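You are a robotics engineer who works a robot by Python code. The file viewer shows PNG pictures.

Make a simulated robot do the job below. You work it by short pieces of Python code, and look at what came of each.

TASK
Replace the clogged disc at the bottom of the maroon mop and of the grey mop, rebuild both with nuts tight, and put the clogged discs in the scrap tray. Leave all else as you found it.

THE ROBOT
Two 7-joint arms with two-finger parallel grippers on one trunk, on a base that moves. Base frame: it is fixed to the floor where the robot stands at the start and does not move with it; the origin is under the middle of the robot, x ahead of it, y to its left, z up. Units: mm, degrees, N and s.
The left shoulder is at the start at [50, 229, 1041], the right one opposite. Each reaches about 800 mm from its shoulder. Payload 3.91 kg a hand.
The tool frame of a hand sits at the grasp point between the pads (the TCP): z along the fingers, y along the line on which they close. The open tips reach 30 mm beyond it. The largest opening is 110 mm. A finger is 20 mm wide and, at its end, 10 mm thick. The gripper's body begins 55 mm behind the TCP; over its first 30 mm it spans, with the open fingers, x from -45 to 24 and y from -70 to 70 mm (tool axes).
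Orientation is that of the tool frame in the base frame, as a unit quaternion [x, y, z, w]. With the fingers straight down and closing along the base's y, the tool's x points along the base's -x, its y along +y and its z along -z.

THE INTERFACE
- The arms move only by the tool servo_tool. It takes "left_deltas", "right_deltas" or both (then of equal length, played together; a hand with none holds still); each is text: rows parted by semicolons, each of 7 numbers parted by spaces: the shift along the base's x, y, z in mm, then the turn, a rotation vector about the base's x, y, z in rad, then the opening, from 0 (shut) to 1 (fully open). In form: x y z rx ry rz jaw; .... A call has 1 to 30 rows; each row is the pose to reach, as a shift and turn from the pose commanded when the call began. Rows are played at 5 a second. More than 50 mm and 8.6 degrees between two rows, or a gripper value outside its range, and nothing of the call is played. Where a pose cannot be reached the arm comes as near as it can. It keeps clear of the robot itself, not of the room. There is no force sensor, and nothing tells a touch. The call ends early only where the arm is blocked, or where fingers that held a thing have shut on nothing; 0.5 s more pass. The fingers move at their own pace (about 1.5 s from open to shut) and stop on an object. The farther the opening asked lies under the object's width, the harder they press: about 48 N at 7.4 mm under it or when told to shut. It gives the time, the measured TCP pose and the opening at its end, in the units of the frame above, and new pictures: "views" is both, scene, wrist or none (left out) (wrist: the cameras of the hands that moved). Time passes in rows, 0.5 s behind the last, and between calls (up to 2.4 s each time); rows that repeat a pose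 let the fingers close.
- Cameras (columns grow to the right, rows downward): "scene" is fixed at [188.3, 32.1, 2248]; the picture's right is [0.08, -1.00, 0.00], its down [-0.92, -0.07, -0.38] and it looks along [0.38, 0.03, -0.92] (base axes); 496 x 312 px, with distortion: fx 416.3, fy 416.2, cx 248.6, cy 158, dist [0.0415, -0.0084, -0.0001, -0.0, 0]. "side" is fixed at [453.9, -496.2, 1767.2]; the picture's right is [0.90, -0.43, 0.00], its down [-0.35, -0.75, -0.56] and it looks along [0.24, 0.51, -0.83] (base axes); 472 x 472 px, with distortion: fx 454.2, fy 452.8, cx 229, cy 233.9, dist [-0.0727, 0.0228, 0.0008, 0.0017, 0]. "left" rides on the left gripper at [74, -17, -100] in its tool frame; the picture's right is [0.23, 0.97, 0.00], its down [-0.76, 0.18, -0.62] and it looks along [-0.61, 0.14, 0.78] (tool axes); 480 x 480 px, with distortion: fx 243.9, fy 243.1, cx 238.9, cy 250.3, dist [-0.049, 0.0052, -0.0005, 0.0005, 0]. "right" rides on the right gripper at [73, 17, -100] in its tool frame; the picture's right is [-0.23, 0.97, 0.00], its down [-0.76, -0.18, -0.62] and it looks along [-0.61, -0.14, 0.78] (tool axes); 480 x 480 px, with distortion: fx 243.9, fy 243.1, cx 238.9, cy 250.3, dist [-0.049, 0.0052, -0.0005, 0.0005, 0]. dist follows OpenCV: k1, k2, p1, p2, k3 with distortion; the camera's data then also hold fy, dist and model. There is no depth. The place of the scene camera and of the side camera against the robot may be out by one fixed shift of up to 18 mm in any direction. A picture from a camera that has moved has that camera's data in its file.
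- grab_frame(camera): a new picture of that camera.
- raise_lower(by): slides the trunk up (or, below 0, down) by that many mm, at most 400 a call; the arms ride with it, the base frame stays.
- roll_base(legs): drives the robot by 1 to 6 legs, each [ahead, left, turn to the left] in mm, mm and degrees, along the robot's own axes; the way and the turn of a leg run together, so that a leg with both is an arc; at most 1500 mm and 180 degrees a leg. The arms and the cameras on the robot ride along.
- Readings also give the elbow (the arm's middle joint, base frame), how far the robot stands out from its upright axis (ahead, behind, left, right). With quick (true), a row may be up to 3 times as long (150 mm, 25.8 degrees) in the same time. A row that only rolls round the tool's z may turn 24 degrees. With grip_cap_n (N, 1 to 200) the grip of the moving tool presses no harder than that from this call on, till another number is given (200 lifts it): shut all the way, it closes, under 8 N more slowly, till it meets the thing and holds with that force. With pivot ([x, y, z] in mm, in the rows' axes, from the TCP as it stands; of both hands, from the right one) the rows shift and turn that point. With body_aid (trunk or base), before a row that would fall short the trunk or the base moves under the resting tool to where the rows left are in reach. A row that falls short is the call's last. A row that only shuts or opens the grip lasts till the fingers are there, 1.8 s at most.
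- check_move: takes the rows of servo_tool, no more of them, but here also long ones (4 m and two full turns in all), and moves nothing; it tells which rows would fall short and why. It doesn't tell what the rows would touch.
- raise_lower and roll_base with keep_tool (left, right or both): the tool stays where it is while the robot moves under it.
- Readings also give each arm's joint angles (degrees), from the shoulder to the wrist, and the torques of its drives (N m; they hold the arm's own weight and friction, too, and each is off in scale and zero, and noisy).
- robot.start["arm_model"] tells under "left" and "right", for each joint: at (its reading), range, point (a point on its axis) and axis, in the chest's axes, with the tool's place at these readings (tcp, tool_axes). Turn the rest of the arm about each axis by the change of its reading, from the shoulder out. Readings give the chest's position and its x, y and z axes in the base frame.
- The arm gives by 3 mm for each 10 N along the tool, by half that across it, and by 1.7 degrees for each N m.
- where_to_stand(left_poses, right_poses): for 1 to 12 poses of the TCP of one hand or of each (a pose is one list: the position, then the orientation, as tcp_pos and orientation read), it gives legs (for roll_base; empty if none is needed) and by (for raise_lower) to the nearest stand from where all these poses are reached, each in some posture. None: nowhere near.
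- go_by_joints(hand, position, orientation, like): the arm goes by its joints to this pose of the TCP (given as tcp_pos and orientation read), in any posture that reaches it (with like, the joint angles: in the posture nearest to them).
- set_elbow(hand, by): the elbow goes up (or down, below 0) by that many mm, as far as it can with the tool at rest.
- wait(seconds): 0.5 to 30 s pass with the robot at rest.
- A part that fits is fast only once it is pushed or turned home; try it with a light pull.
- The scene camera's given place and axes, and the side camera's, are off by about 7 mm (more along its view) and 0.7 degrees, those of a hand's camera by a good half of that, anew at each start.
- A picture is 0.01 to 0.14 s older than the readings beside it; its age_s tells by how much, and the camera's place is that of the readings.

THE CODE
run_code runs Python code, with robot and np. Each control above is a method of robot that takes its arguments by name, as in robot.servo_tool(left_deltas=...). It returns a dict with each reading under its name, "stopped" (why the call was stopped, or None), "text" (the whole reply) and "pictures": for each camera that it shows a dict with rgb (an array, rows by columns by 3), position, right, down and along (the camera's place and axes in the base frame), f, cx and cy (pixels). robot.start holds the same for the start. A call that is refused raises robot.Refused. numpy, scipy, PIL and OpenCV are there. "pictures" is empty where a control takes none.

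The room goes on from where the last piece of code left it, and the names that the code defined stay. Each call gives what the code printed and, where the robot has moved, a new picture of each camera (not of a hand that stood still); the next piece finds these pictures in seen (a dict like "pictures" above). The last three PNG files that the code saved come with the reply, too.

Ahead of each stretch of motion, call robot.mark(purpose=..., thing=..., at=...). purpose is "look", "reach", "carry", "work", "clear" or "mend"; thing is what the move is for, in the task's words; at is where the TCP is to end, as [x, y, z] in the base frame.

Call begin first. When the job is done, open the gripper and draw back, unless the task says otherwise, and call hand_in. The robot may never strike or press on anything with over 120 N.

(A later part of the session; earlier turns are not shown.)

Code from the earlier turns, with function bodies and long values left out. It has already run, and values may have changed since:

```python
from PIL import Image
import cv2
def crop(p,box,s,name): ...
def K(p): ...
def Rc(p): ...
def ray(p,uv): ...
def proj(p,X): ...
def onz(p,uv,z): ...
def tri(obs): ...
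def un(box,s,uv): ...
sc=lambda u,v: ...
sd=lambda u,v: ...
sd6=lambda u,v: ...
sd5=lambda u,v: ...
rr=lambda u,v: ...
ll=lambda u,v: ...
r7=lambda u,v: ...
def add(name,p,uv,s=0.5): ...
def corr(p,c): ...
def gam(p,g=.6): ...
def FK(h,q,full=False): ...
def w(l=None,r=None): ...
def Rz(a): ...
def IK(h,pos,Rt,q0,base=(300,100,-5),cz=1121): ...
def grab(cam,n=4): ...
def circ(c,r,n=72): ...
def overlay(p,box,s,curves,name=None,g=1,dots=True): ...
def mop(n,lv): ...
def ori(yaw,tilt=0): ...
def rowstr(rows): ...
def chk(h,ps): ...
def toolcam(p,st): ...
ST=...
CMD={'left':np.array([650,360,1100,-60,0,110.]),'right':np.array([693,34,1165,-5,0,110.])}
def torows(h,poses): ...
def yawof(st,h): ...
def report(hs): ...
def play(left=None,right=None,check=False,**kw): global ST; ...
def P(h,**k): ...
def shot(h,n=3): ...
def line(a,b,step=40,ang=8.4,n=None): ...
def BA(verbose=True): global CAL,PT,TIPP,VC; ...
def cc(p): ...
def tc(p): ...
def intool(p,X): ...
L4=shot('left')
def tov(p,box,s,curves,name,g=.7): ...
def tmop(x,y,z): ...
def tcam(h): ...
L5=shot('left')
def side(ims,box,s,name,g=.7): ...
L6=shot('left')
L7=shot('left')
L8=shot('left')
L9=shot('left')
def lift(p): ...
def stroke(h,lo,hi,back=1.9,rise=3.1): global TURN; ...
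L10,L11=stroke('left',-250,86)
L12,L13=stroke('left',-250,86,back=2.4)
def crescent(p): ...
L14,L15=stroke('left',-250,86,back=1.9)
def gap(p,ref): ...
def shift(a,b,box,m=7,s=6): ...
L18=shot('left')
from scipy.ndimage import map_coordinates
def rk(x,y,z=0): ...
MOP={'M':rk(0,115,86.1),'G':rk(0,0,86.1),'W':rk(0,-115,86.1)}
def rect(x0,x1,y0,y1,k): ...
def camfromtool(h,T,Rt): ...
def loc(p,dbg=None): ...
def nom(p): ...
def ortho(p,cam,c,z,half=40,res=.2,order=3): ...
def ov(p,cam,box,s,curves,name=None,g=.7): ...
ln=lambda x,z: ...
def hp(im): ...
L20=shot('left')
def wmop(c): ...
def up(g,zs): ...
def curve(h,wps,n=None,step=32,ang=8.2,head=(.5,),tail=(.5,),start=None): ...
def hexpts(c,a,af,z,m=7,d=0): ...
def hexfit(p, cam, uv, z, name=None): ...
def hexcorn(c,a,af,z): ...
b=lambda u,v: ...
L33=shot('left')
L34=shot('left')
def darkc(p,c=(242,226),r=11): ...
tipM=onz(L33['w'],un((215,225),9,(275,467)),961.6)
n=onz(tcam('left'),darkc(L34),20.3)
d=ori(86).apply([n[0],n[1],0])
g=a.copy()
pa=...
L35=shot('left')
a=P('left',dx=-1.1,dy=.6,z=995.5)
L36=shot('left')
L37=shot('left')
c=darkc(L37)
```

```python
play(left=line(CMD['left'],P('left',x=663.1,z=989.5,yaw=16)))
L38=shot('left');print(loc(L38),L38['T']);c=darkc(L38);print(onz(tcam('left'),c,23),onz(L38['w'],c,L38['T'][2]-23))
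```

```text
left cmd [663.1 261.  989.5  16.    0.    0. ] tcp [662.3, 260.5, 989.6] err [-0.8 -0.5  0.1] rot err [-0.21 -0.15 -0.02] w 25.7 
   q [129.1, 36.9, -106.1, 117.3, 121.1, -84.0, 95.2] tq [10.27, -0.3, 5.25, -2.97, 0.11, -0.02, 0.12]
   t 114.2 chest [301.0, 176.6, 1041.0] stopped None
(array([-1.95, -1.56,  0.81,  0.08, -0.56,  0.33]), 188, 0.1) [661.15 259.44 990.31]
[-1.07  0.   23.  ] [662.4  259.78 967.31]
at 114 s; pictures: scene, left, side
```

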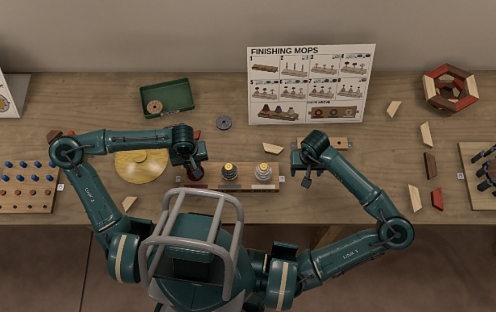

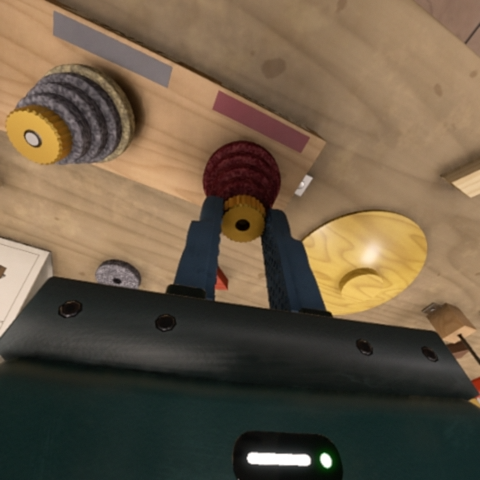

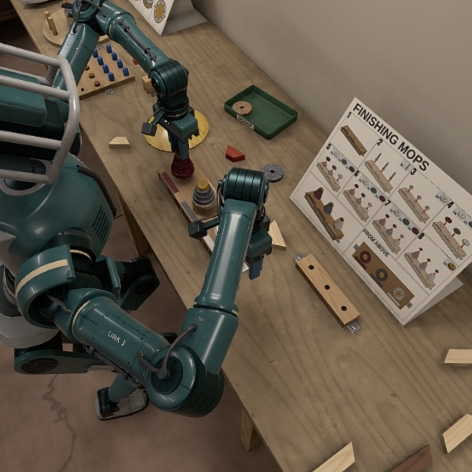

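```python
a=P('left',x=663.4,y=260.9,z=987.3,yaw=-8);b=P('left',x=664,y=260.6,z=986,yaw=-250)
play(left=line(CMD['left'],a)+line(a,b,ang=22))
L39=shot('left');print(loc(L39),L39['T']);c=darkc(L39);print(onz(tcam('left'),c,23),onz(L39['w'],c,L39['T'][2]-23))
side([L10,L12,L14,L39],(222,205,262,245),8,'a.png',.5)
```

```text
left cmd [ 664.   260.6  986.  -250.     0.     0. ] tcp [663.3, 260.4, 987.0] err [-0.7 -0.2  1. ] rot err [-0.04 -0.25 -0.21] w 25.7 
   q [100.4, 36.9, -74.5, 117.3, 107.7, -105.0, -161.4] tq [9.48, -0.33, 4.49, -1.25, -0.05, 0.02, 0.03]
   t 117.5 chest [300.4, 176.1, 1041.5] stopped None
(array([-1.11, -0.71,  2.  , -0.16,  0.06,  0.64]), 117, 0.2) [662.89 259.89 988.  ]
[-1.04 -0.02 23.  ] [662.52 260.8  965.  ]
at 117 s; pictures: scene, left, side, a.png
```

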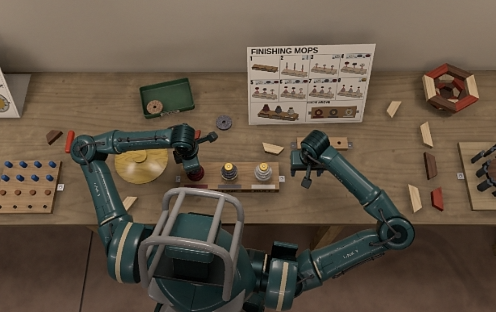

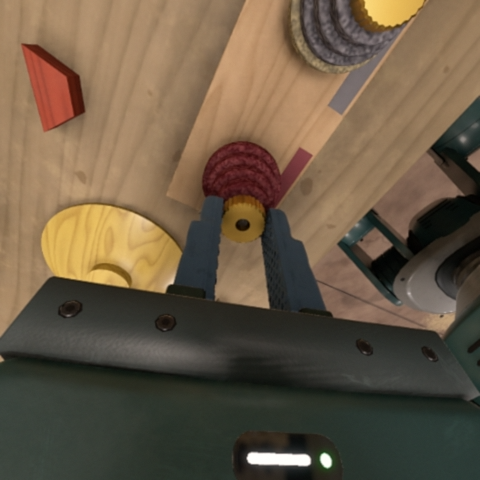

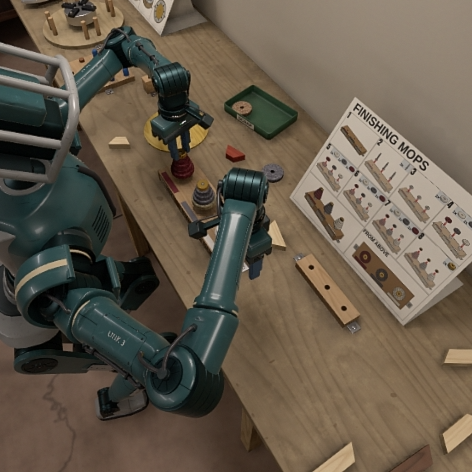

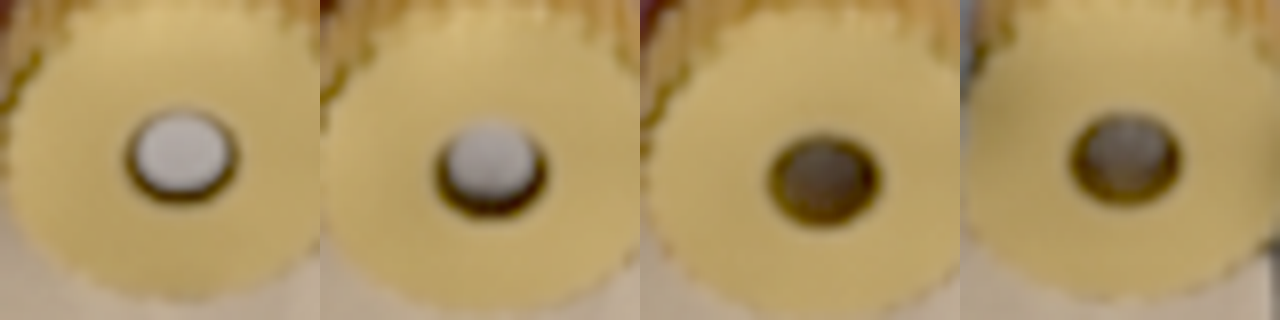

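```python
def rewind(h,to,dz=0,**k):
    b=P(h,jaw=37); c=P(h,jaw=37,yaw=to,dz=dz,**k)
    play(**{h:[b]+line(b,c,ang=23.5)}); return shot(h)
def screw(h,deg,extra=0,ang=23,grip=True):
    g=P(h,jaw=0); e=g.copy(); e[3]+=deg; e[2]+=deg/360*1.25+extra
    play(**{h:([g] if grip else [])+line(g,e,ang=ang)}); return shot(h)
L40=rewind('left',86,.8);L41=screw('left',-336,-1.2)
L42=rewind('left',86,1.2);L43=screw('left',-336,-.6)
for p in(L40,L41,L42,L43): print(loc(p))
side([L8,L10,L12,L41,L43],(222,205,262,245),7,'a.png',.5);side([L9,L11,L13,L40,L42],(222,205,262,245),7,'b.png',1)
```

```text
left cmd [664.  260.6 986.8  86.    0.   37. ] tcp [663.8, 258.1, 986.6] err [-0.2 -2.5 -0.2] rot err [ 0.16 -0.01  0.44] w 37.0 
   q [138.3, 33.2, -117.5, 117.1, 126.8, -76.5, 160.7] tq [10.21, -0.87, 4.59, -2.98, -0.02, 0.15, 0.12]
   t 121.5 chest [301.5, 175.2, 1040.1] stopped None
left cmd [ 664.    260.6   984.43 -250.      0.      0.  ] tcp [662.7, 260.0, 985.1] err [-1.3  -0.6   0.67] rot err [ 0.15 -0.38 -0.21] w 25.3 
   q [101.1, 36.9, -75.3, 117.7, 107.8, -104.5, -161.3] tq [9.93, 0.22, 5.03, -0.86, 0.47, 0.05, 0.06]
   t 125.4 chest [301.6, 175.2, 1039.6] stopped None
left cmd [664.   260.6  985.63  86.     0.    37.  ] tcp [662.4, 260.3, 985.4] err [-1.6  -0.3  -0.23] rot err [-0.08  0.08  0.11] w 36.5 
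   q [138.4, 33.4, -117.7, 117.5, 126.7, -76.2, 160.5] tq [9.75, -0.74, 4.83, -3.45, -0.01, 0.04, 0.13]
   t 129.4 chest [301.6, 175.3, 1040.5] stopped None
left cmd [ 664.    260.6   983.87 -250.      0.      0.  ] tcp [663.4, 261.2, 984.6] err [-0.6   0.6   0.73] rot err [-0.13 -0.19 -0.3 ] w 24.5 
   q [100.4, 37.0, -74.9, 117.6, 107.7, -104.6, -161.5] tq [9.61, -0.38, 4.36, -1.26, 0.15, 0.0, 0.04]
   t 133.4 chest [301.4, 175.2, 1040.1] stopped None
(array([-1.69, -1.45,  0.02,  0.02,  0.05,  0.19]), 126, 0.19)
(array([-1.36, -1.34,  1.47,  0.05, -0.  ,  0.39]), 119, 0.19)
(array([-2.63, -1.36,  0.52, -0.  ,  0.03,  0.22]), 126, 0.11)
(array([-1.64, -1.12,  1.14, -0.09,  0.06,  0.05]), 117, 0.19)
at 133 s; pictures: scene, left, side, a.png, b.png
```

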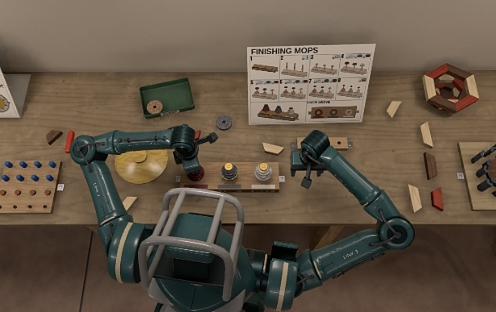

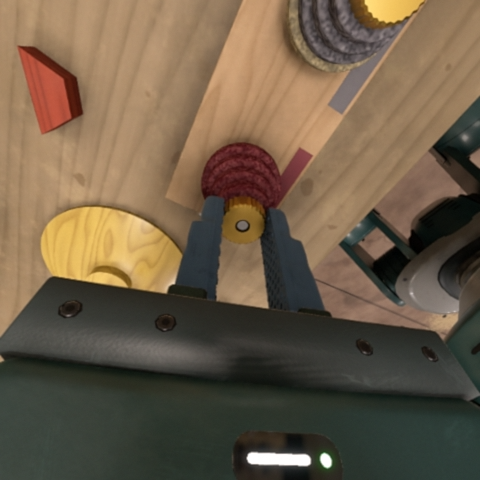

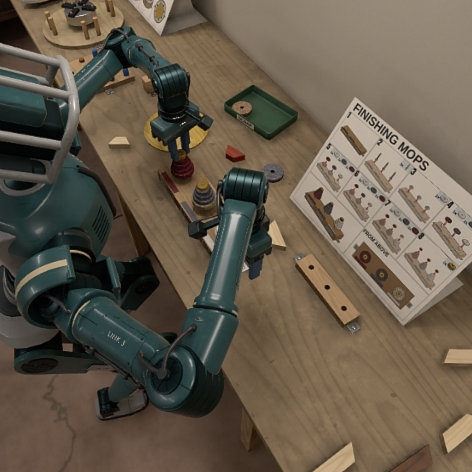

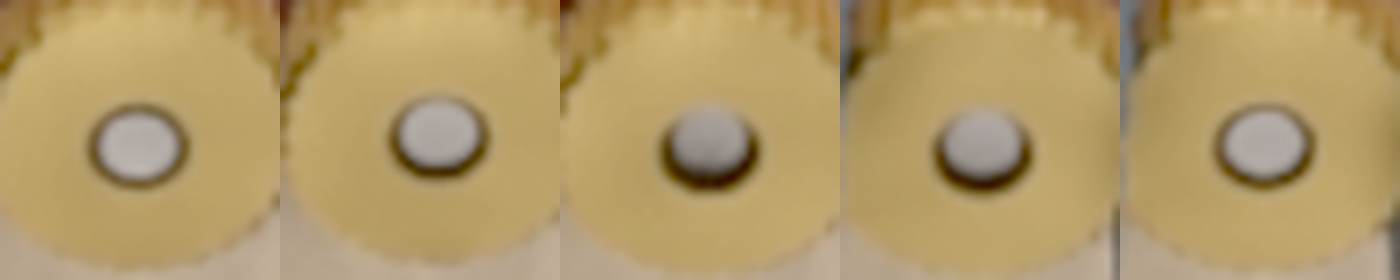

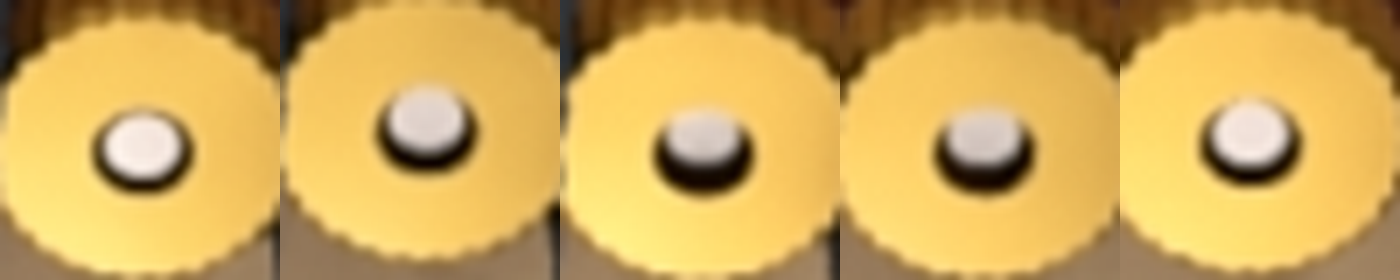

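```python
L44=rewind('left',86,.6,x=664.5,y=261);L45=screw('left',-336,-.6)
side([L4,L5,L8,L43,L45],(222,205,262,245),7,'a.png',.5);side([L6,L9,L44],(222,205,262,245),7,'b.png',1)
```

```text
left cmd [664.5  261.   984.47  86.     0.    37.  ] tcp [663.5, 260.3, 985.0] err [-1.   -0.7   0.53] rot err [ 0.16 -0.01  0.11] w 37.1 
   q [137.6, 33.6, -116.9, 117.2, 126.1, -76.9, 160.8] tq [9.35, -0.09, 4.77, -2.98, 0.07, 0.02, 0.06]
   t 137.3 chest [301.3, 175.3, 1039.3] stopped None
left cmd [ 664.5  261.   982.7 -250.     0.     0. ] tcp [663.8, 260.8, 984.3] err [-0.7 -0.2  1.6] rot err [-0.03  0.16 -0.21] w 25.6 
   q [99.7, 36.9, -74.5, 117.2, 107.4, -105.1, -161.6] tq [10.43, 0.29, 5.19, -1.86, -0.46, -0.04, 0.03]
   t 141.3 chest [302.3, 176.6, 1040.5] stopped None
at 141 s; pictures: scene, side, a.png, b.png
```

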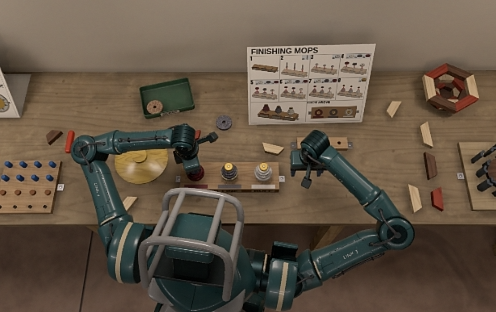

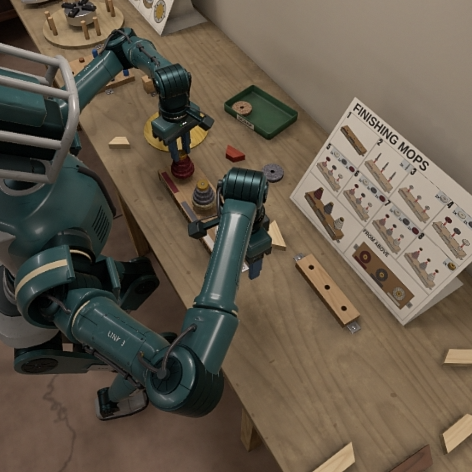

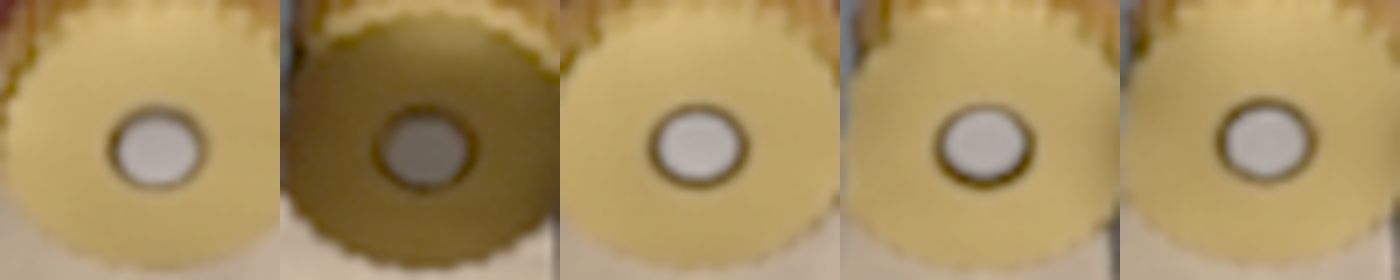

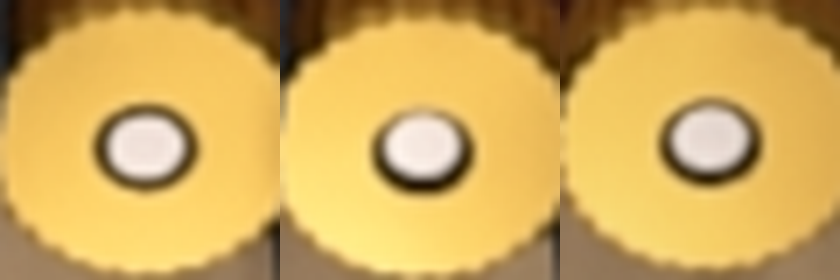

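```python
L46=rewind('left',86,.6)
L47=screw('left',-130,-.3)
FIN=[L47]
while CMD['left'][3]>-228 and abs(ST['left_joint torques'][6]-.08)<.2:
    FIN.append(screw('left',-22,0,ang=12,grip=False))
side([L46]+FIN[-3:],(210,190,275,250),5,'a.png',.6)
```

```text
left cmd [664.5 261.  983.3  86.    0.   37. ] tcp [664.8, 261.6, 982.0] err [ 0.3  0.6 -1.3] rot err [-0.01 -0.16  0.27] w 36.7 
   q [136.7, 34.0, -116.3, 117.6, 125.2, -77.0, 161.4] tq [10.27, -0.75, 4.38, -3.03, -0.04, 0.15, 0.14]
   t 145.4 chest [302.6, 176.6, 1040.3] stopped None
left cmd [664.5  261.   982.55 -44.     0.     0.  ] tcp [664.6, 261.4, 981.6] err [ 0.1   0.4  -0.95] rot err [-0.17  0.19 -0.05] w 25.5 
   q [119.3, 38.3, -96.5, 117.5, 115.8, -89.9, 38.8] tq [10.9, -0.79, 5.31, -2.7, -0.14, -0.08, 0.08]
   t 147.4 chest [302.3, 175.9, 1040.3] stopped None
left cmd [664.5  261.   982.47 -66.     0.     0.  ] tcp [663.5, 260.5, 982.5] err [-1.   -0.5   0.03] rot err [ 0.03  0.25 -0.17] w 25.5 
   q [117.2, 38.2, -94.4, 117.4, 114.9, -91.5, 17.4] tq [10.43, -1.23, 6.14, -2.66, -0.03, 0.42, 0.05]
   t 148.2 chest [300.9, 176.4, 1040.5] stopped None
left cmd [664.5 261.  982.4 -88.    0.    0. ] tcp [663.5, 260.5, 982.5] err [-1.  -0.5  0.1] rot err [0.08 0.24 0.43] w 25.5 
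   q [114.1, 38.2, -91.0, 117.3, 113.6, -93.8, -3.0] tq [10.77, -0.72, 6.33, -2.12, -0.11, 0.76, -0.02]
   t 148.9 chest [300.9, 176.5, 1040.5] stopped None
left cmd [ 664.5   261.    982.32 -110.      0.      0.  ] tcp [663.3, 260.8, 982.4] err [-1.2  -0.2   0.08] rot err [-0.1   0.35  0.46] w 25.5 
   q [112.4, 38.5, -88.8, 117.5, 112.8, -95.0, -24.5] tq [10.7, -0.6, 5.93, -2.15, -0.16, 0.37, -0.17]
   t 149.6 chest [301.7, 175.4, 1039.6] stopped None
at 150 s; pictures: scene, left, side, a.png
```

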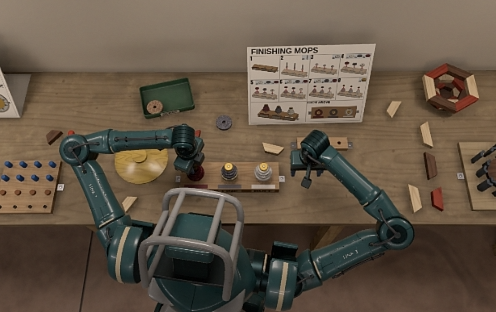

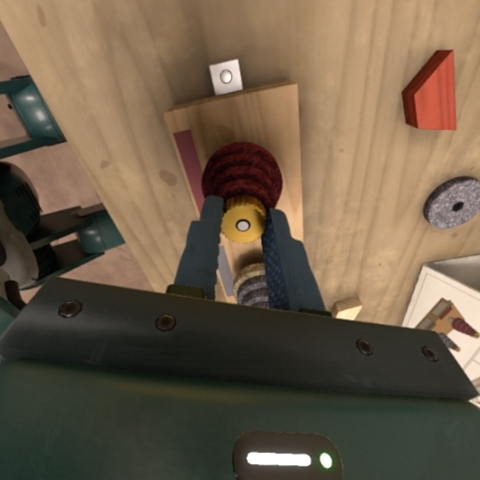

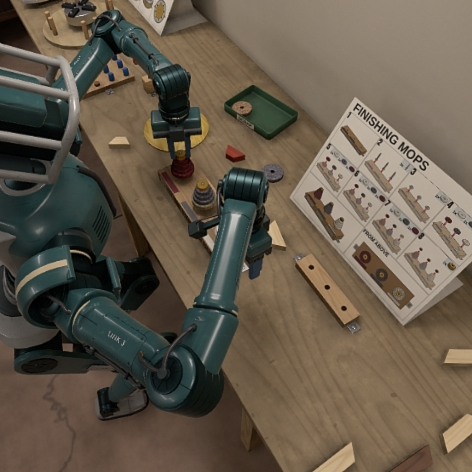

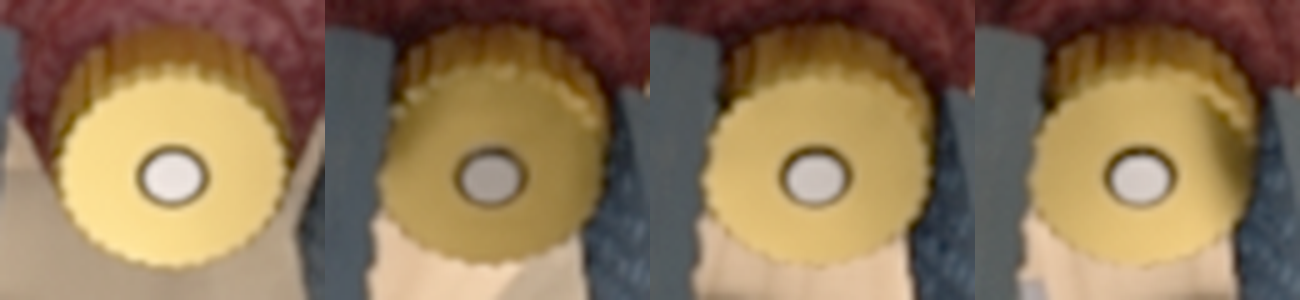

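```python
def knurl(p,z=21.5,N=None):
    cam=tcam(p['cam']);I=cv2.cvtColor(p['rgb'],cv2.COLOR_RGB2GRAY).astype(float)
    t=np.radians(np.arange(-65,40,.5));v=0
    for dz in(1,2.5,4,5.5,7):
        u=proj(cam,np.c_[13*np.cos(t),13*np.sin(t),0*t+z+dz]);v=v+np.log(map_coordinates(I,[u[:,1],u[:,0]],order=3)+10)
    v=(v-np.polyval(np.polyfit(t,v,4),t))*np.hanning(len(t))
    Ns=np.arange(20,50);F=np.array([(v*np.exp(-1j*n*(t-t.mean()))).sum() for n in Ns]);n=N or Ns[np.abs(F).argmax()]
    return int(n),round(float(np.degrees(np.angle(F[n-20]))/n),1),round(float(abs(F[n-20])),1)
FIN.append(screw('left',-16,0,ang=8,grip=False))
for p in FIN: print(p['cmd'][3],knurl(p))
```

```text
left cmd [ 664.5   261.    982.26 -126.      0.      0.  ] tcp [663.3, 261.3, 981.6] err [-1.2   0.3  -0.66] rot err [-0.05  0.1   0.16] w 25.6 
   q [111.0, 38.3, -87.4, 117.6, 112.1, -95.9, -40.1] tq [11.5, 0.01, 5.77, -2.5, -0.5, 0.16, -0.08]
   t 150.6 chest [301.3, 176.5, 1041.4] stopped None
-44.0 (29, 2.0, 20.3)
-66.0 (22, -3.5, 12.4)
-88.0 (21, -7.0, 7.4)
-110.0 (27, 0.6, 19.7)
-126.0 (26, -1.5, 11.6)
at 151 s; pictures: scene, left, side
```

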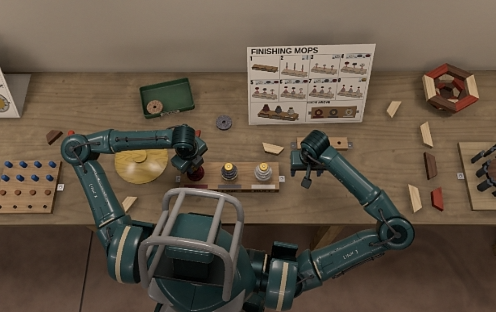

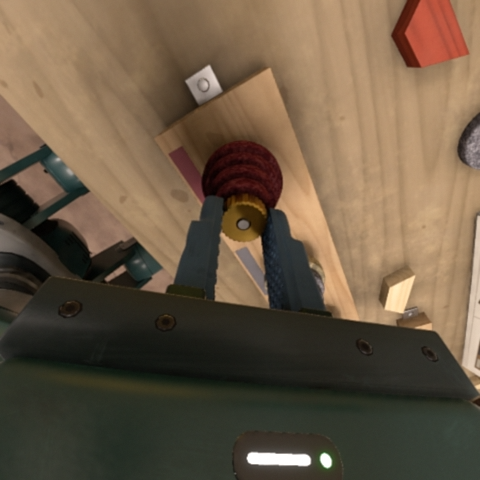

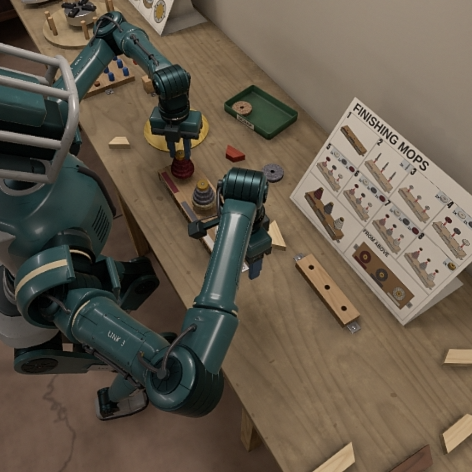

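```python
def unwrap(p,z=21.5):
    cam=tcam(p['cam']);t=np.radians(np.arange(-100,260,.3));r=np.arange(10,17,.06);T,Rr=np.meshgrid(t,r)
    u=proj(cam,np.c_[(Rr*np.cos(T)).ravel(),(Rr*np.sin(T)).ravel(),np.full(T.size,z)]).reshape(T.shape+(2,)).astype(np.float32)
    im=cv2.remap(p['rgb'],u[...,0],u[...,1],cv2.INTER_LANCZOS4).astype(float);return np.clip(im/np.percentile(im[...,0],95)*235,0,255).astype(np.uint8)
Image.fromarray(np.vstack([unwrap(p) for p in FIN])).save('a.png')
side(FIN[-3:],(214,192,272,248),8,'b.png',.6)
```

```text
at 151 s; pictures: a.png, b.png
```

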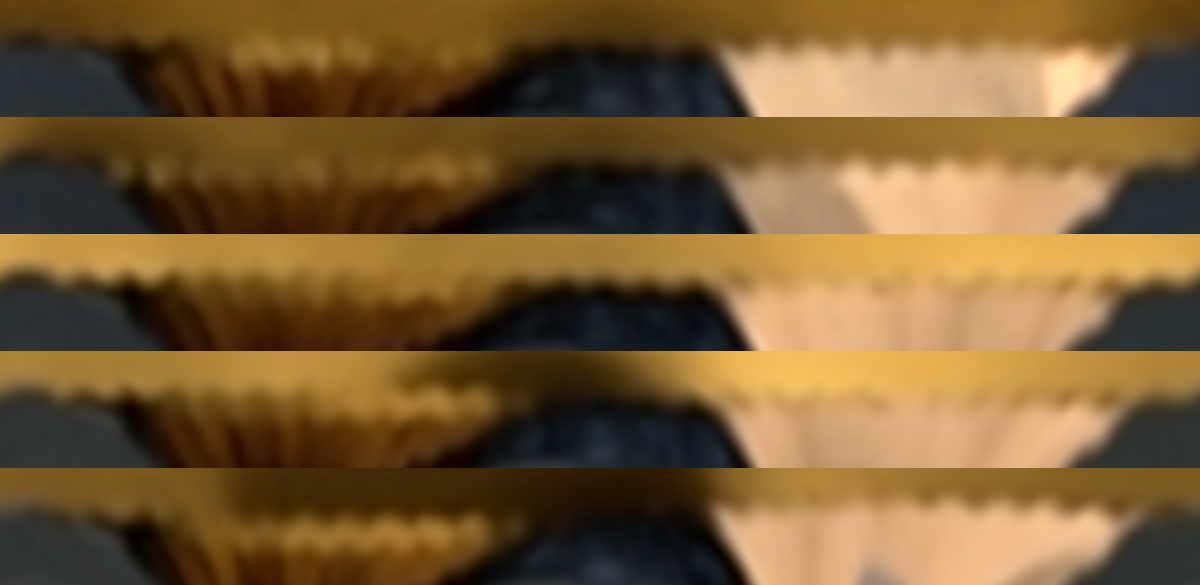

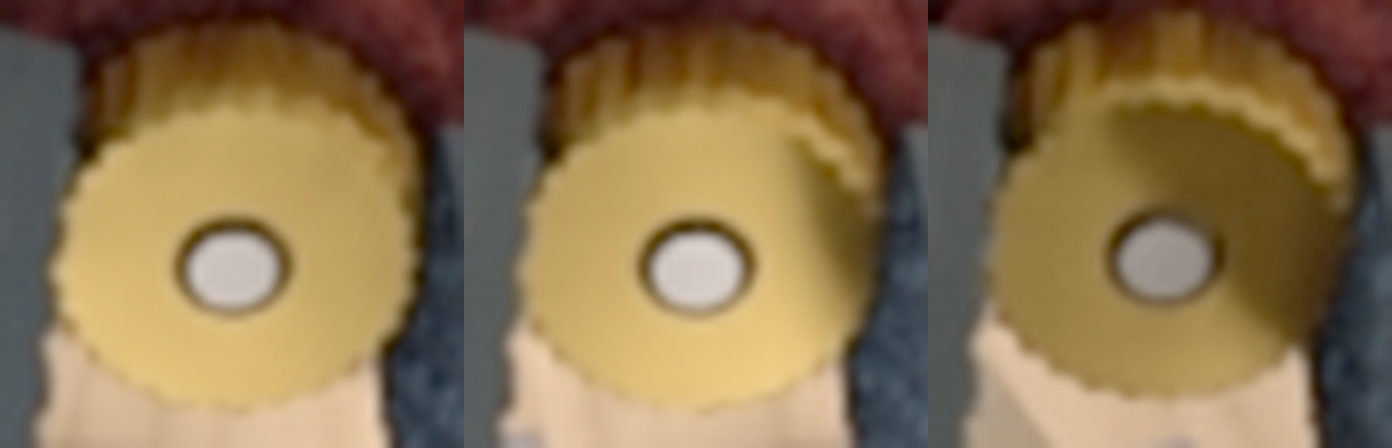

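```python
FIN.append(screw('left',-18,0,ang=6,grip=False))
def kphase(p,z=21.5):
    cam=tcam(p['cam']);I=p['rgb'].astype(float);Y=(I[...,0]-I[...,2])/(I[...,0]+I[...,2]+5)
    t=np.radians(np.arange(128,218,.5));r=np.arange(11,15,.1);T,Rr=np.meshgrid(t,r)
    u=proj(cam,np.c_[(Rr*np.cos(T)).ravel(),(Rr*np.sin(T)).ravel(),np.full(T.size,z)]);v=map_coordinates(I[...,2],[u[:,1],u[:,0]],order=3).reshape(T.shape)
    v=((v-v[:3].mean())/(v[-3:].mean(0)-v[:3].mean())).sum(0);v=(v-np.polyval(np.polyfit(t,v,3),t))*np.hanning(len(t))
    Ns=np.arange(22,40);F=np.array([(v*np.exp(-1j*n*(t-t.mean()))).sum() for n in Ns]);return int(Ns[abs(F).argmax()]),round(float(np.degrees(np.angle(F[8]))/30),1)
for p in FIN: print(p['cmd'][3],kphase(p))
Image.fromarray(np.vstack([unwrap(p) for p in FIN[-3:]])).save('a.png')
side([L4]+FIN[-2:],(214,192,272,248),8,'b.png',.6)
```

```text
left cmd [ 664.5  261.   982.2 -144.     0.     0. ] tcp [664.3, 261.0, 980.9] err [-0.2  0.  -1.3] rot err [ 0.25 -0.04  0.47] w 25.0 
   q [108.7, 38.2, -84.9, 117.6, 110.9, -97.8, -57.2] tq [11.22, -0.35, 6.16, -2.51, -0.4, 0.12, -0.28]
   t 151.5 chest [301.4, 176.5, 1041.3] stopped None
-44.0 (27, 2.0)
-66.0 (26, 2.6)
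-88.0 (25, -3.4)
-110.0 (25, 0.5)
-126.0 (25, 0.6)
-144.0 (28, 3.2)
at 151 s; pictures: scene, left, side, a.png, b.png
```

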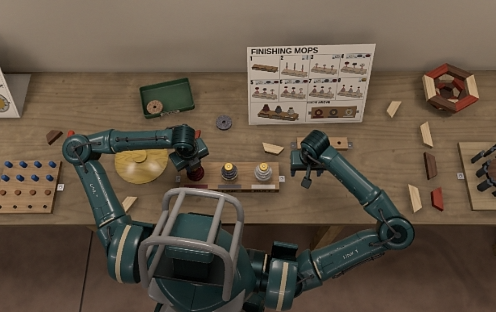

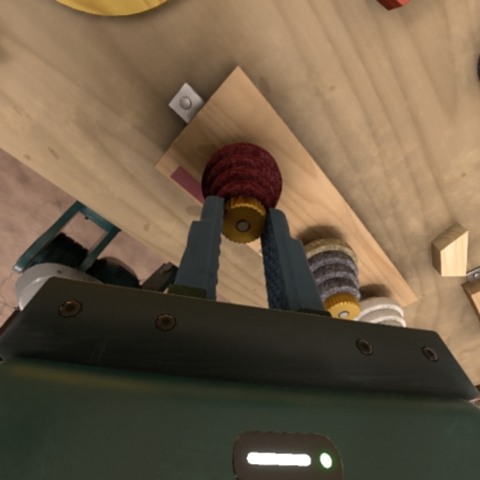

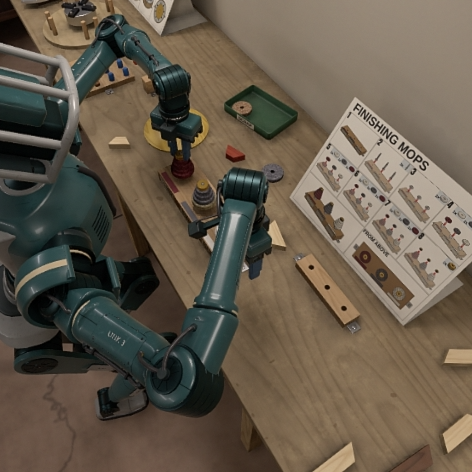

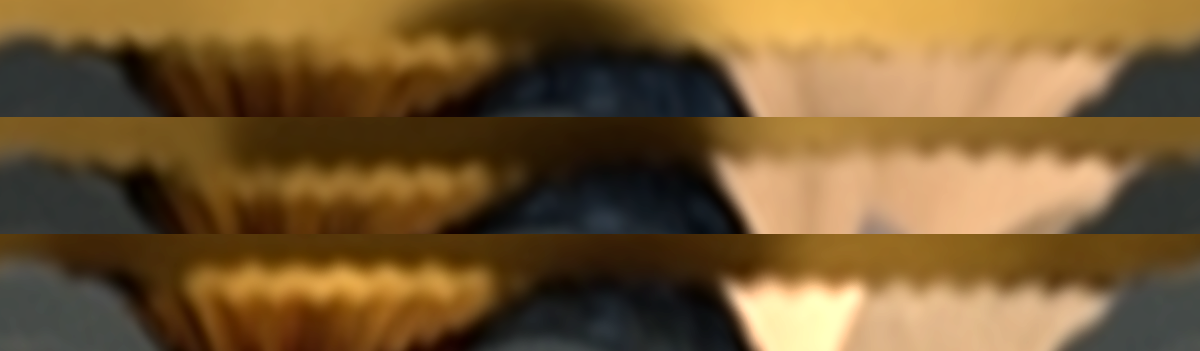

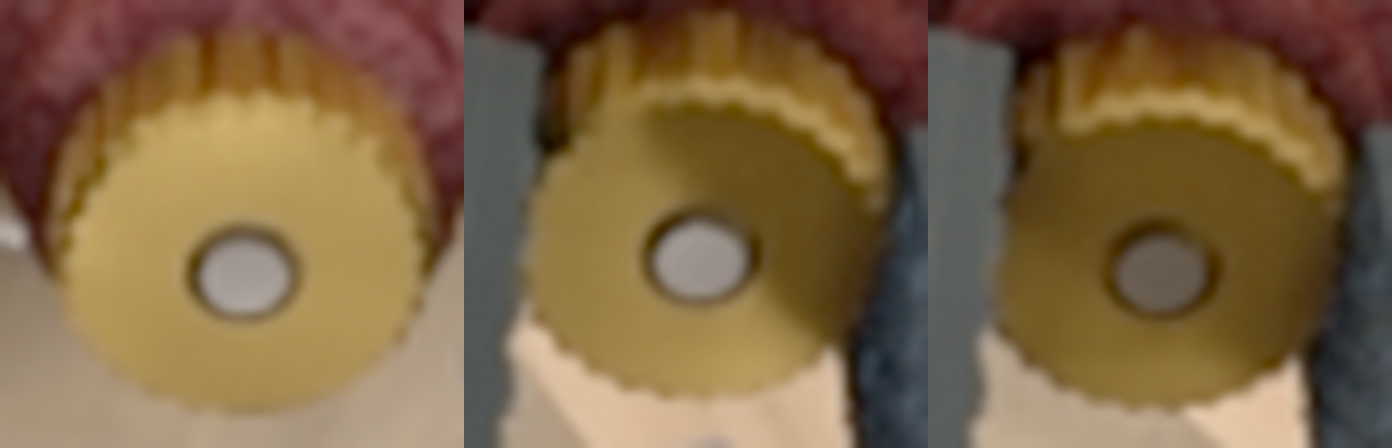

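```python
def protr(p):
    cam=tcam('left');I=p['rgb'].astype(float)
    B=I[...,2]/(I[...,0]+1);V,U=np.mgrid[:480,:480];c=np.array([242.,225.])
    for i in range(4):
        m=np.hypot(U-c[0],V-c[1])<7.5;hi=np.percentile(I[...,2][m],90);lo=np.median(I[...,2][(np.hypot(U-c[0],V-c[1])<12)&~m]);w=np.clip((I[...,2]-lo-.25*(hi-lo))/(.5*(hi-lo)),0,1)*m;c=np.array([(w*U).sum(),(w*V).sum()])/w.sum()
    vs=np.arange(c[1]+9,c[1]+26,.1);us=np.arange(c[0]-6,c[0]+6.1,.5);Vv,Uu=np.meshgrid(vs,us,indexing='ij')
    pr=map_coordinates(I[...,0]-I[...,2],[Vv,Uu],order=1).mean(1);pl=map_coordinates(I[...,1],[Vv,Uu],order=1).mean(1)
    e=lambda q:vs[np.argmax(np.sign(q[-1]-q[0])*(q-(q[:20].mean()+q[-20:].mean())/2)>0)]
    return round(e(pr)-c[1],2),round(e(pl)-c[1],2)
print('out',[(t,protr(p)) for t,p in[(324,L6),(324,L7),(660,L9),(996,L11)]])
print('in',[(t,protr(p)) for t,p in[(0,L46),(336,L44),(672,L42)]])
print('out',[(t,protr(p)) for t,p in[(0,L4),(64,L5),(324,L8),(660,L10),(996,L12)]])
print('in',[(t,protr(p)) for t,p in[(0,L45),(336,L43),(672,L41)]])
print([(p['cmd'][3]-86,protr(p)) for p in FIN])
```

```text
out [(324, (np.float64(18.0), np.float64(17.9))), (324, (np.float64(18.3), np.float64(18.0))), (660, (np.float64(18.6), np.float64(18.4))), (996, (np.float64(20.3), np.float64(20.1)))]
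in [(0, (np.float64(17.6), np.float64(17.5))), (336, (np.float64(18.4), np.float64(18.2))), (672, (np.float64(19.9), np.float64(19.5)))]
out [(0, (np.float64(16.1), np.float64(17.4))), (64, (np.float64(18.1), np.float64(17.0))), (324, (np.float64(17.2), np.float64(18.1))), (660, (np.float64(18.2), np.float64(19.3))), (996, (np.float64(20.5), np.float64(20.9)))]
in [(0, (np.float64(17.1), np.float64(18.0))), (336, (np.float64(18.0), np.float64(18.9))), (672, (np.float64(19.6), np.float64(20.0)))]
[(np.float64(-130.0), (np.float64(16.4), np.float64(17.3))), (np.float64(-152.0), (np.float64(20.4), np.float64(16.7))), (np.float64(-174.0), (np.float64(17.0), np.float64(16.6))), (np.float64(-196.0), (np.float64(17.1), np.float64(22.6))), (np.float64(-212.0), (np.float64(22.9), np.float64(16.4))), (np.float64(-230.0), (np.float64(18.0), np.float64(16.4)))]
at 151 s; pictures: none, as the robot has not moved
```

```python
robot.mark(purpose='reach',thing='nut of the grey mop',at=[673.2,146.2,982])
o=P('left',jaw=42)
pa=curve('left',[[664.5,260.5,1004,-158,0,42],[669,203,1018,-198,0,42],[673.2,146.6,1004,-238,0,42],[673.2,146.2,982,-254,0,42]],start=o,tail=(.6,))
play(left=[o]+pa,check=True)
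play(left=[o]+pa)
G0=shot('left');print(loc(G0),G0['T'])
ov(G0,tcam('left'),(190,130,300,255),7,[circ([0,0,20.5],3.2),circ([0,0,21.5],13),circ([0,0,33.5],13)],'a.png');
```

```text
16 every row is in reach
left cmd [ 673.2  146.2  982.  -254.     0.    42. ] tcp [672.4, 146.2, 981.6] err [-0.8  0.  -0.4] rot err [ 0.05  0.25 -0.31] w 41.8 
   q [102.5, 15.8, -79.2, 101.7, 105.1, -101.1, -160.9] tq [12.68, 0.71, 5.92, -1.59, 0.03, -0.02, 0.14]
   t 155.3 chest [301.2, 175.3, 1039.3] stopped None
(array([-3.03, -0.51,  1.26, -0.13,  0.02,  0.12]), 162, 0.11) [670.17 145.69 983.26]
at 155 s; pictures: scene, left, side, a.png
```

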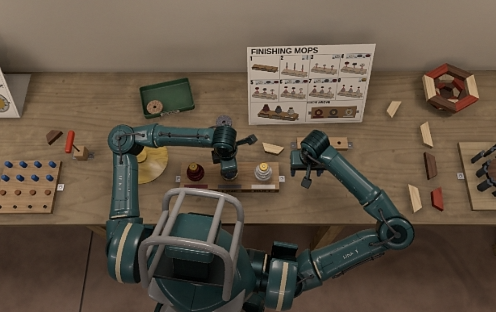

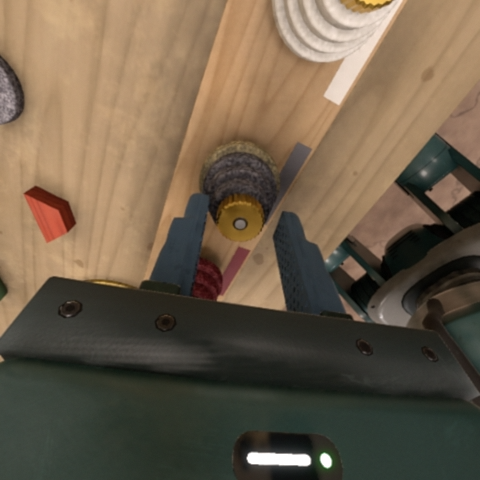

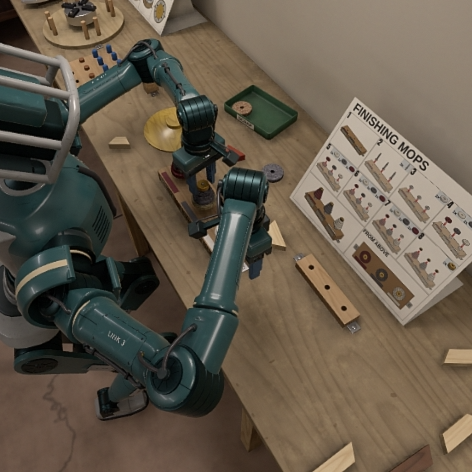

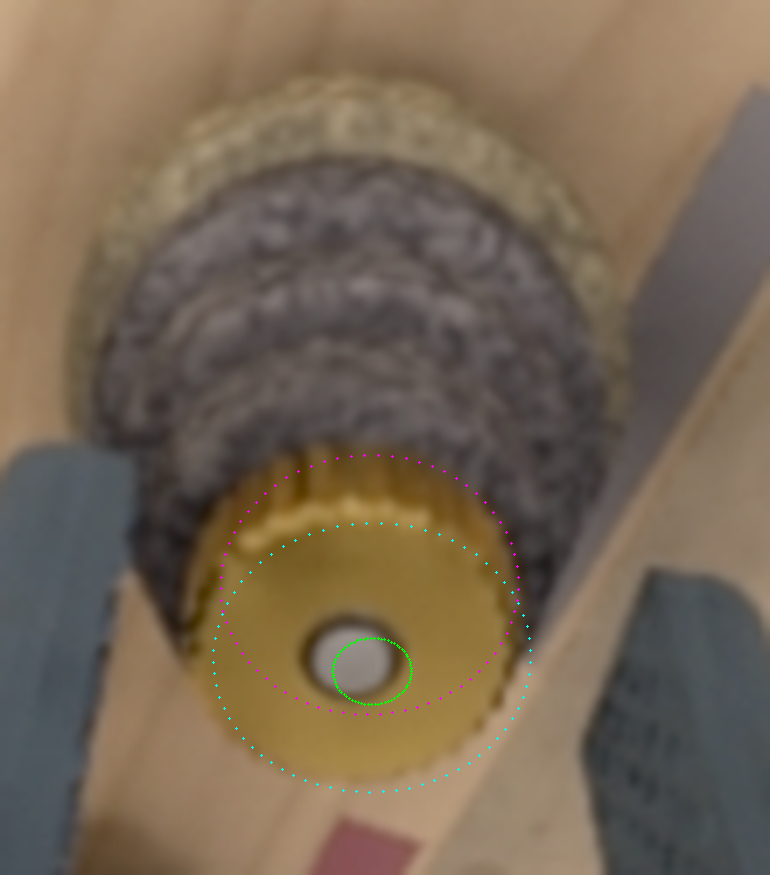

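```python
robot.mark(purpose='work',thing='nut of the grey mop',at=[674.2,146.1,990])
a=P('left',x=674.3,y=146.1,jaw=35);g=a.copy();g[5]=0;g2=g.copy();g2[3]+=30;e=g.copy();e[3]=82;e[2]+=1.2;e[0]=673.9
play(left=[a,g]+line(g,g2,ang=15)+line(g2,e,ang=22))
G1=shot('left');print(loc(G1),G1['T'],protr(G1),darkc(G1))
G2=rewind('left',-254);G3=screw('left',336);print(loc(G3),G3['T'],protr(G3))
side([L6,G1,L9,G3],(222,205,262,245),7,'a.png',1)
```

```text
left cmd [673.9 146.1 983.2  82.    0.    0. ] tcp [673.4, 145.9, 985.1] err [-0.5 -0.2  1.9] rot err [-0.23  0.26  0.3 ] w 25.5 
   q [141.4, 8.3, -122.4, 101.3, 140.7, -67.2, 153.8] tq [10.01, 2.42, 2.78, -4.13, -0.21, 0.3, 0.17]
   t 159.6 chest [300.8, 175.4, 1039.1] stopped None
(array([-1.83, -1.21,  1.66,  0.05,  0.04,  0.11]), 113, 0.11) [672.07 144.89 984.86] (np.float64(18.1), np.float64(18.1)) [242.64 224.64]
left cmd [ 673.9  146.1  983.2 -254.     0.    37. ] tcp [672.2, 145.9, 982.2] err [-1.7 -0.2 -1. ] rot err [ 0.18 -0.14 -0.31] w 36.1 
   q [101.7, 15.7, -78.6, 101.8, 104.3, -101.7, -160.7] tq [12.35, 1.07, 6.43, -1.08, 0.0, 0.12, 0.08]
   t 163.6 chest [300.4, 175.8, 1040.2] stopped None
left cmd [673.9  146.1  984.37  82.     0.     0.  ] tcp [674.7, 145.7, 983.8] err [ 0.8  -0.4  -0.57] rot err [0.09 0.08 0.46] w 24.8 
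   q [141.1, 8.2, -122.1, 101.2, 140.3, -67.6, 154.3] tq [10.85, 2.68, 4.18, -4.92, 0.18, 0.72, 0.15]
   t 167.5 chest [300.9, 176.3, 1040.6] stopped None
(array([-1.84, -1.52,  0.25,  0.31,  0.04,  0.19]), 113, 0.14) [672.06 144.58 984.62] (np.float64(19.4), np.float64(19.2))
at 167 s; pictures: scene, left, side, a.png
```

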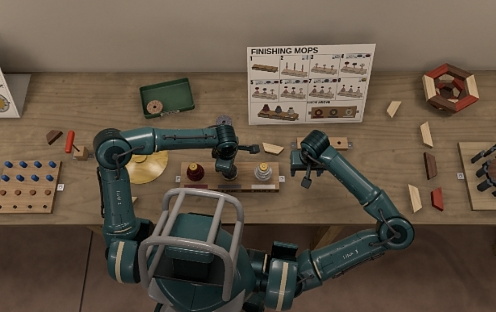

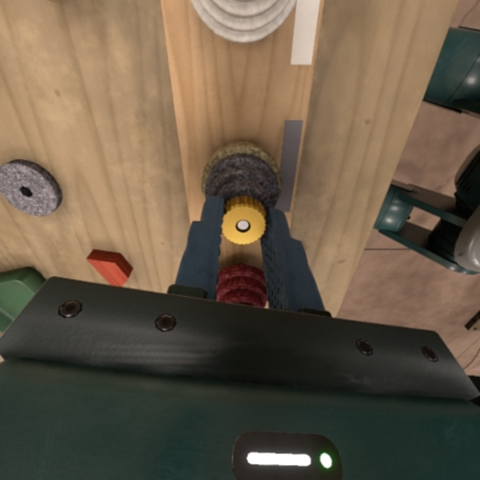

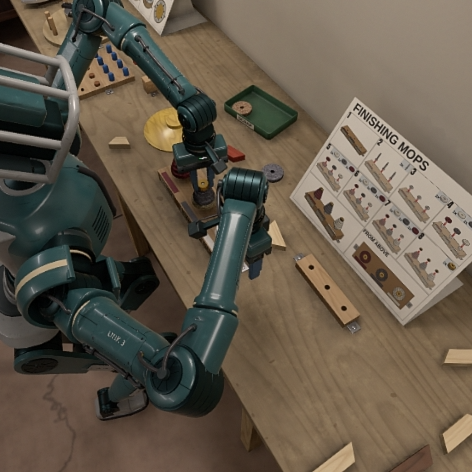

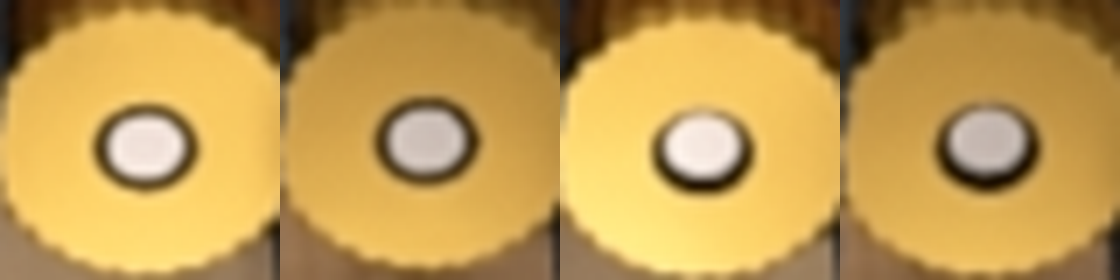

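```python
G4=rewind('left',-254);G5=screw('left',336)
G6=rewind('left',-254);G7=screw('left',336)
G8=rewind('left',-188)
g=P('left',jaw=0);e=P('left',jaw=0,yaw=82,dz=1.2)
play(left=[g]+line(g,e,ang=23)+up(e,[e[2]+2.5,e[2]+6]))
G9=shot('left');print(loc(G9),G9['T'],loc(G7),G7['T'],darkc(G9))
Image.fromarray(np.hstack([ov(p,p['w'],(190,125,300,255),6,wmop(MOP['G'])[5:]) for p in(G7,G9)])).save('a.png')
```

```text
left cmd [ 673.9   146.1   984.37 -254.      0.     37.  ] tcp [673.2, 146.4, 984.0] err [-0.7   0.3  -0.37] rot err [ 0.09 -0.07 -0.15] w 36.7 
   q [102.3, 15.6, -78.7, 101.4, 104.8, -101.8, -160.8] tq [12.34, 1.74, 6.3, -1.01, -0.04, 0.14, 0.09]
   t 171.4 chest [302.6, 175.9, 1038.7] stopped None
left cmd [673.9  146.1  985.53  82.     0.     0.  ] tcp [673.7, 146.3, 986.0] err [-0.2   0.2   0.47] rot err [0.09 0.08 0.13] w 25.8 
   q [140.7, 8.8, -121.3, 101.3, 139.5, -68.2, 154.7] tq [10.13, 2.16, 3.78, -4.07, 0.23, 0.49, 0.15]
   t 175.3 chest [301.8, 176.2, 1040.4] stopped None
left cmd [ 673.9   146.1   985.53 -254.      0.     37.  ] tcp [673.2, 146.5, 983.7] err [-0.7   0.4  -1.83] rot err [ 0.23  0.11 -0.06] w 36.6 
   q [101.6, 15.5, -78.0, 101.4, 104.3, -102.4, -160.6] tq [13.44, 0.68, 6.25, -1.66, 0.13, 0.03, 0.16]
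   t 179.2 chest [301.6, 176.1, 1040.3] stopped None
left cmd [673.9 146.1 986.7  82.    0.    0. ] tcp [674.2, 146.8, 985.5] err [ 0.3  0.7 -1.2] rot err [-0.06  0.25 -0.03] w 25.9 
   q [140.3, 9.1, -120.9, 101.2, 139.2, -68.5, 154.6] tq [10.46, 3.66, 3.91, -4.92, -0.37, 0.14, 0.09]
   t 183.1 chest [301.6, 176.3, 1040.4] stopped None
left cmd [ 673.9  146.1  986.7 -188.     0.    37. ] tcp [673.4, 146.7, 986.7] err [-0.5  0.6  0. ] rot err [-0.11  0.01 -0.26] w 36.5 
   q [105.9, 16.3, -82.6, 101.4, 107.6, -98.2, -95.9] tq [12.75, 0.8, 5.82, -1.56, -0.01, -0.01, 0.13]
   t 186.4 chest [301.7, 176.2, 1040.3] stopped None
left cmd [673.9 146.1 993.9  82.    0.    0. ] tcp [674.6, 145.4, 992.3] err [ 0.7 -0.7 -1.6] rot err [-0.08  0.09 -0.19] w 25.2 
   q [140.2, 9.6, -119.9, 100.6, 138.9, -69.9, 154.7] tq [11.04, 3.46, 4.3, -4.15, 0.04, -0.02, 0.04]
   t 189.9 chest [301.7, 176.2, 1040.6] stopped None
(array([-0.86, -1.33, -1.49,  0.13,  0.04,  0.23]), 115, 0.12) [673.04 144.77 992.41] (array([-1.57, -0.78,  0.38,  0.08,  0.05,  0.21]), 117, 0.18) [672.33 145.32 987.08] [242.68 225.81]
at 190 s; pictures: scene, left, side, a.png
```

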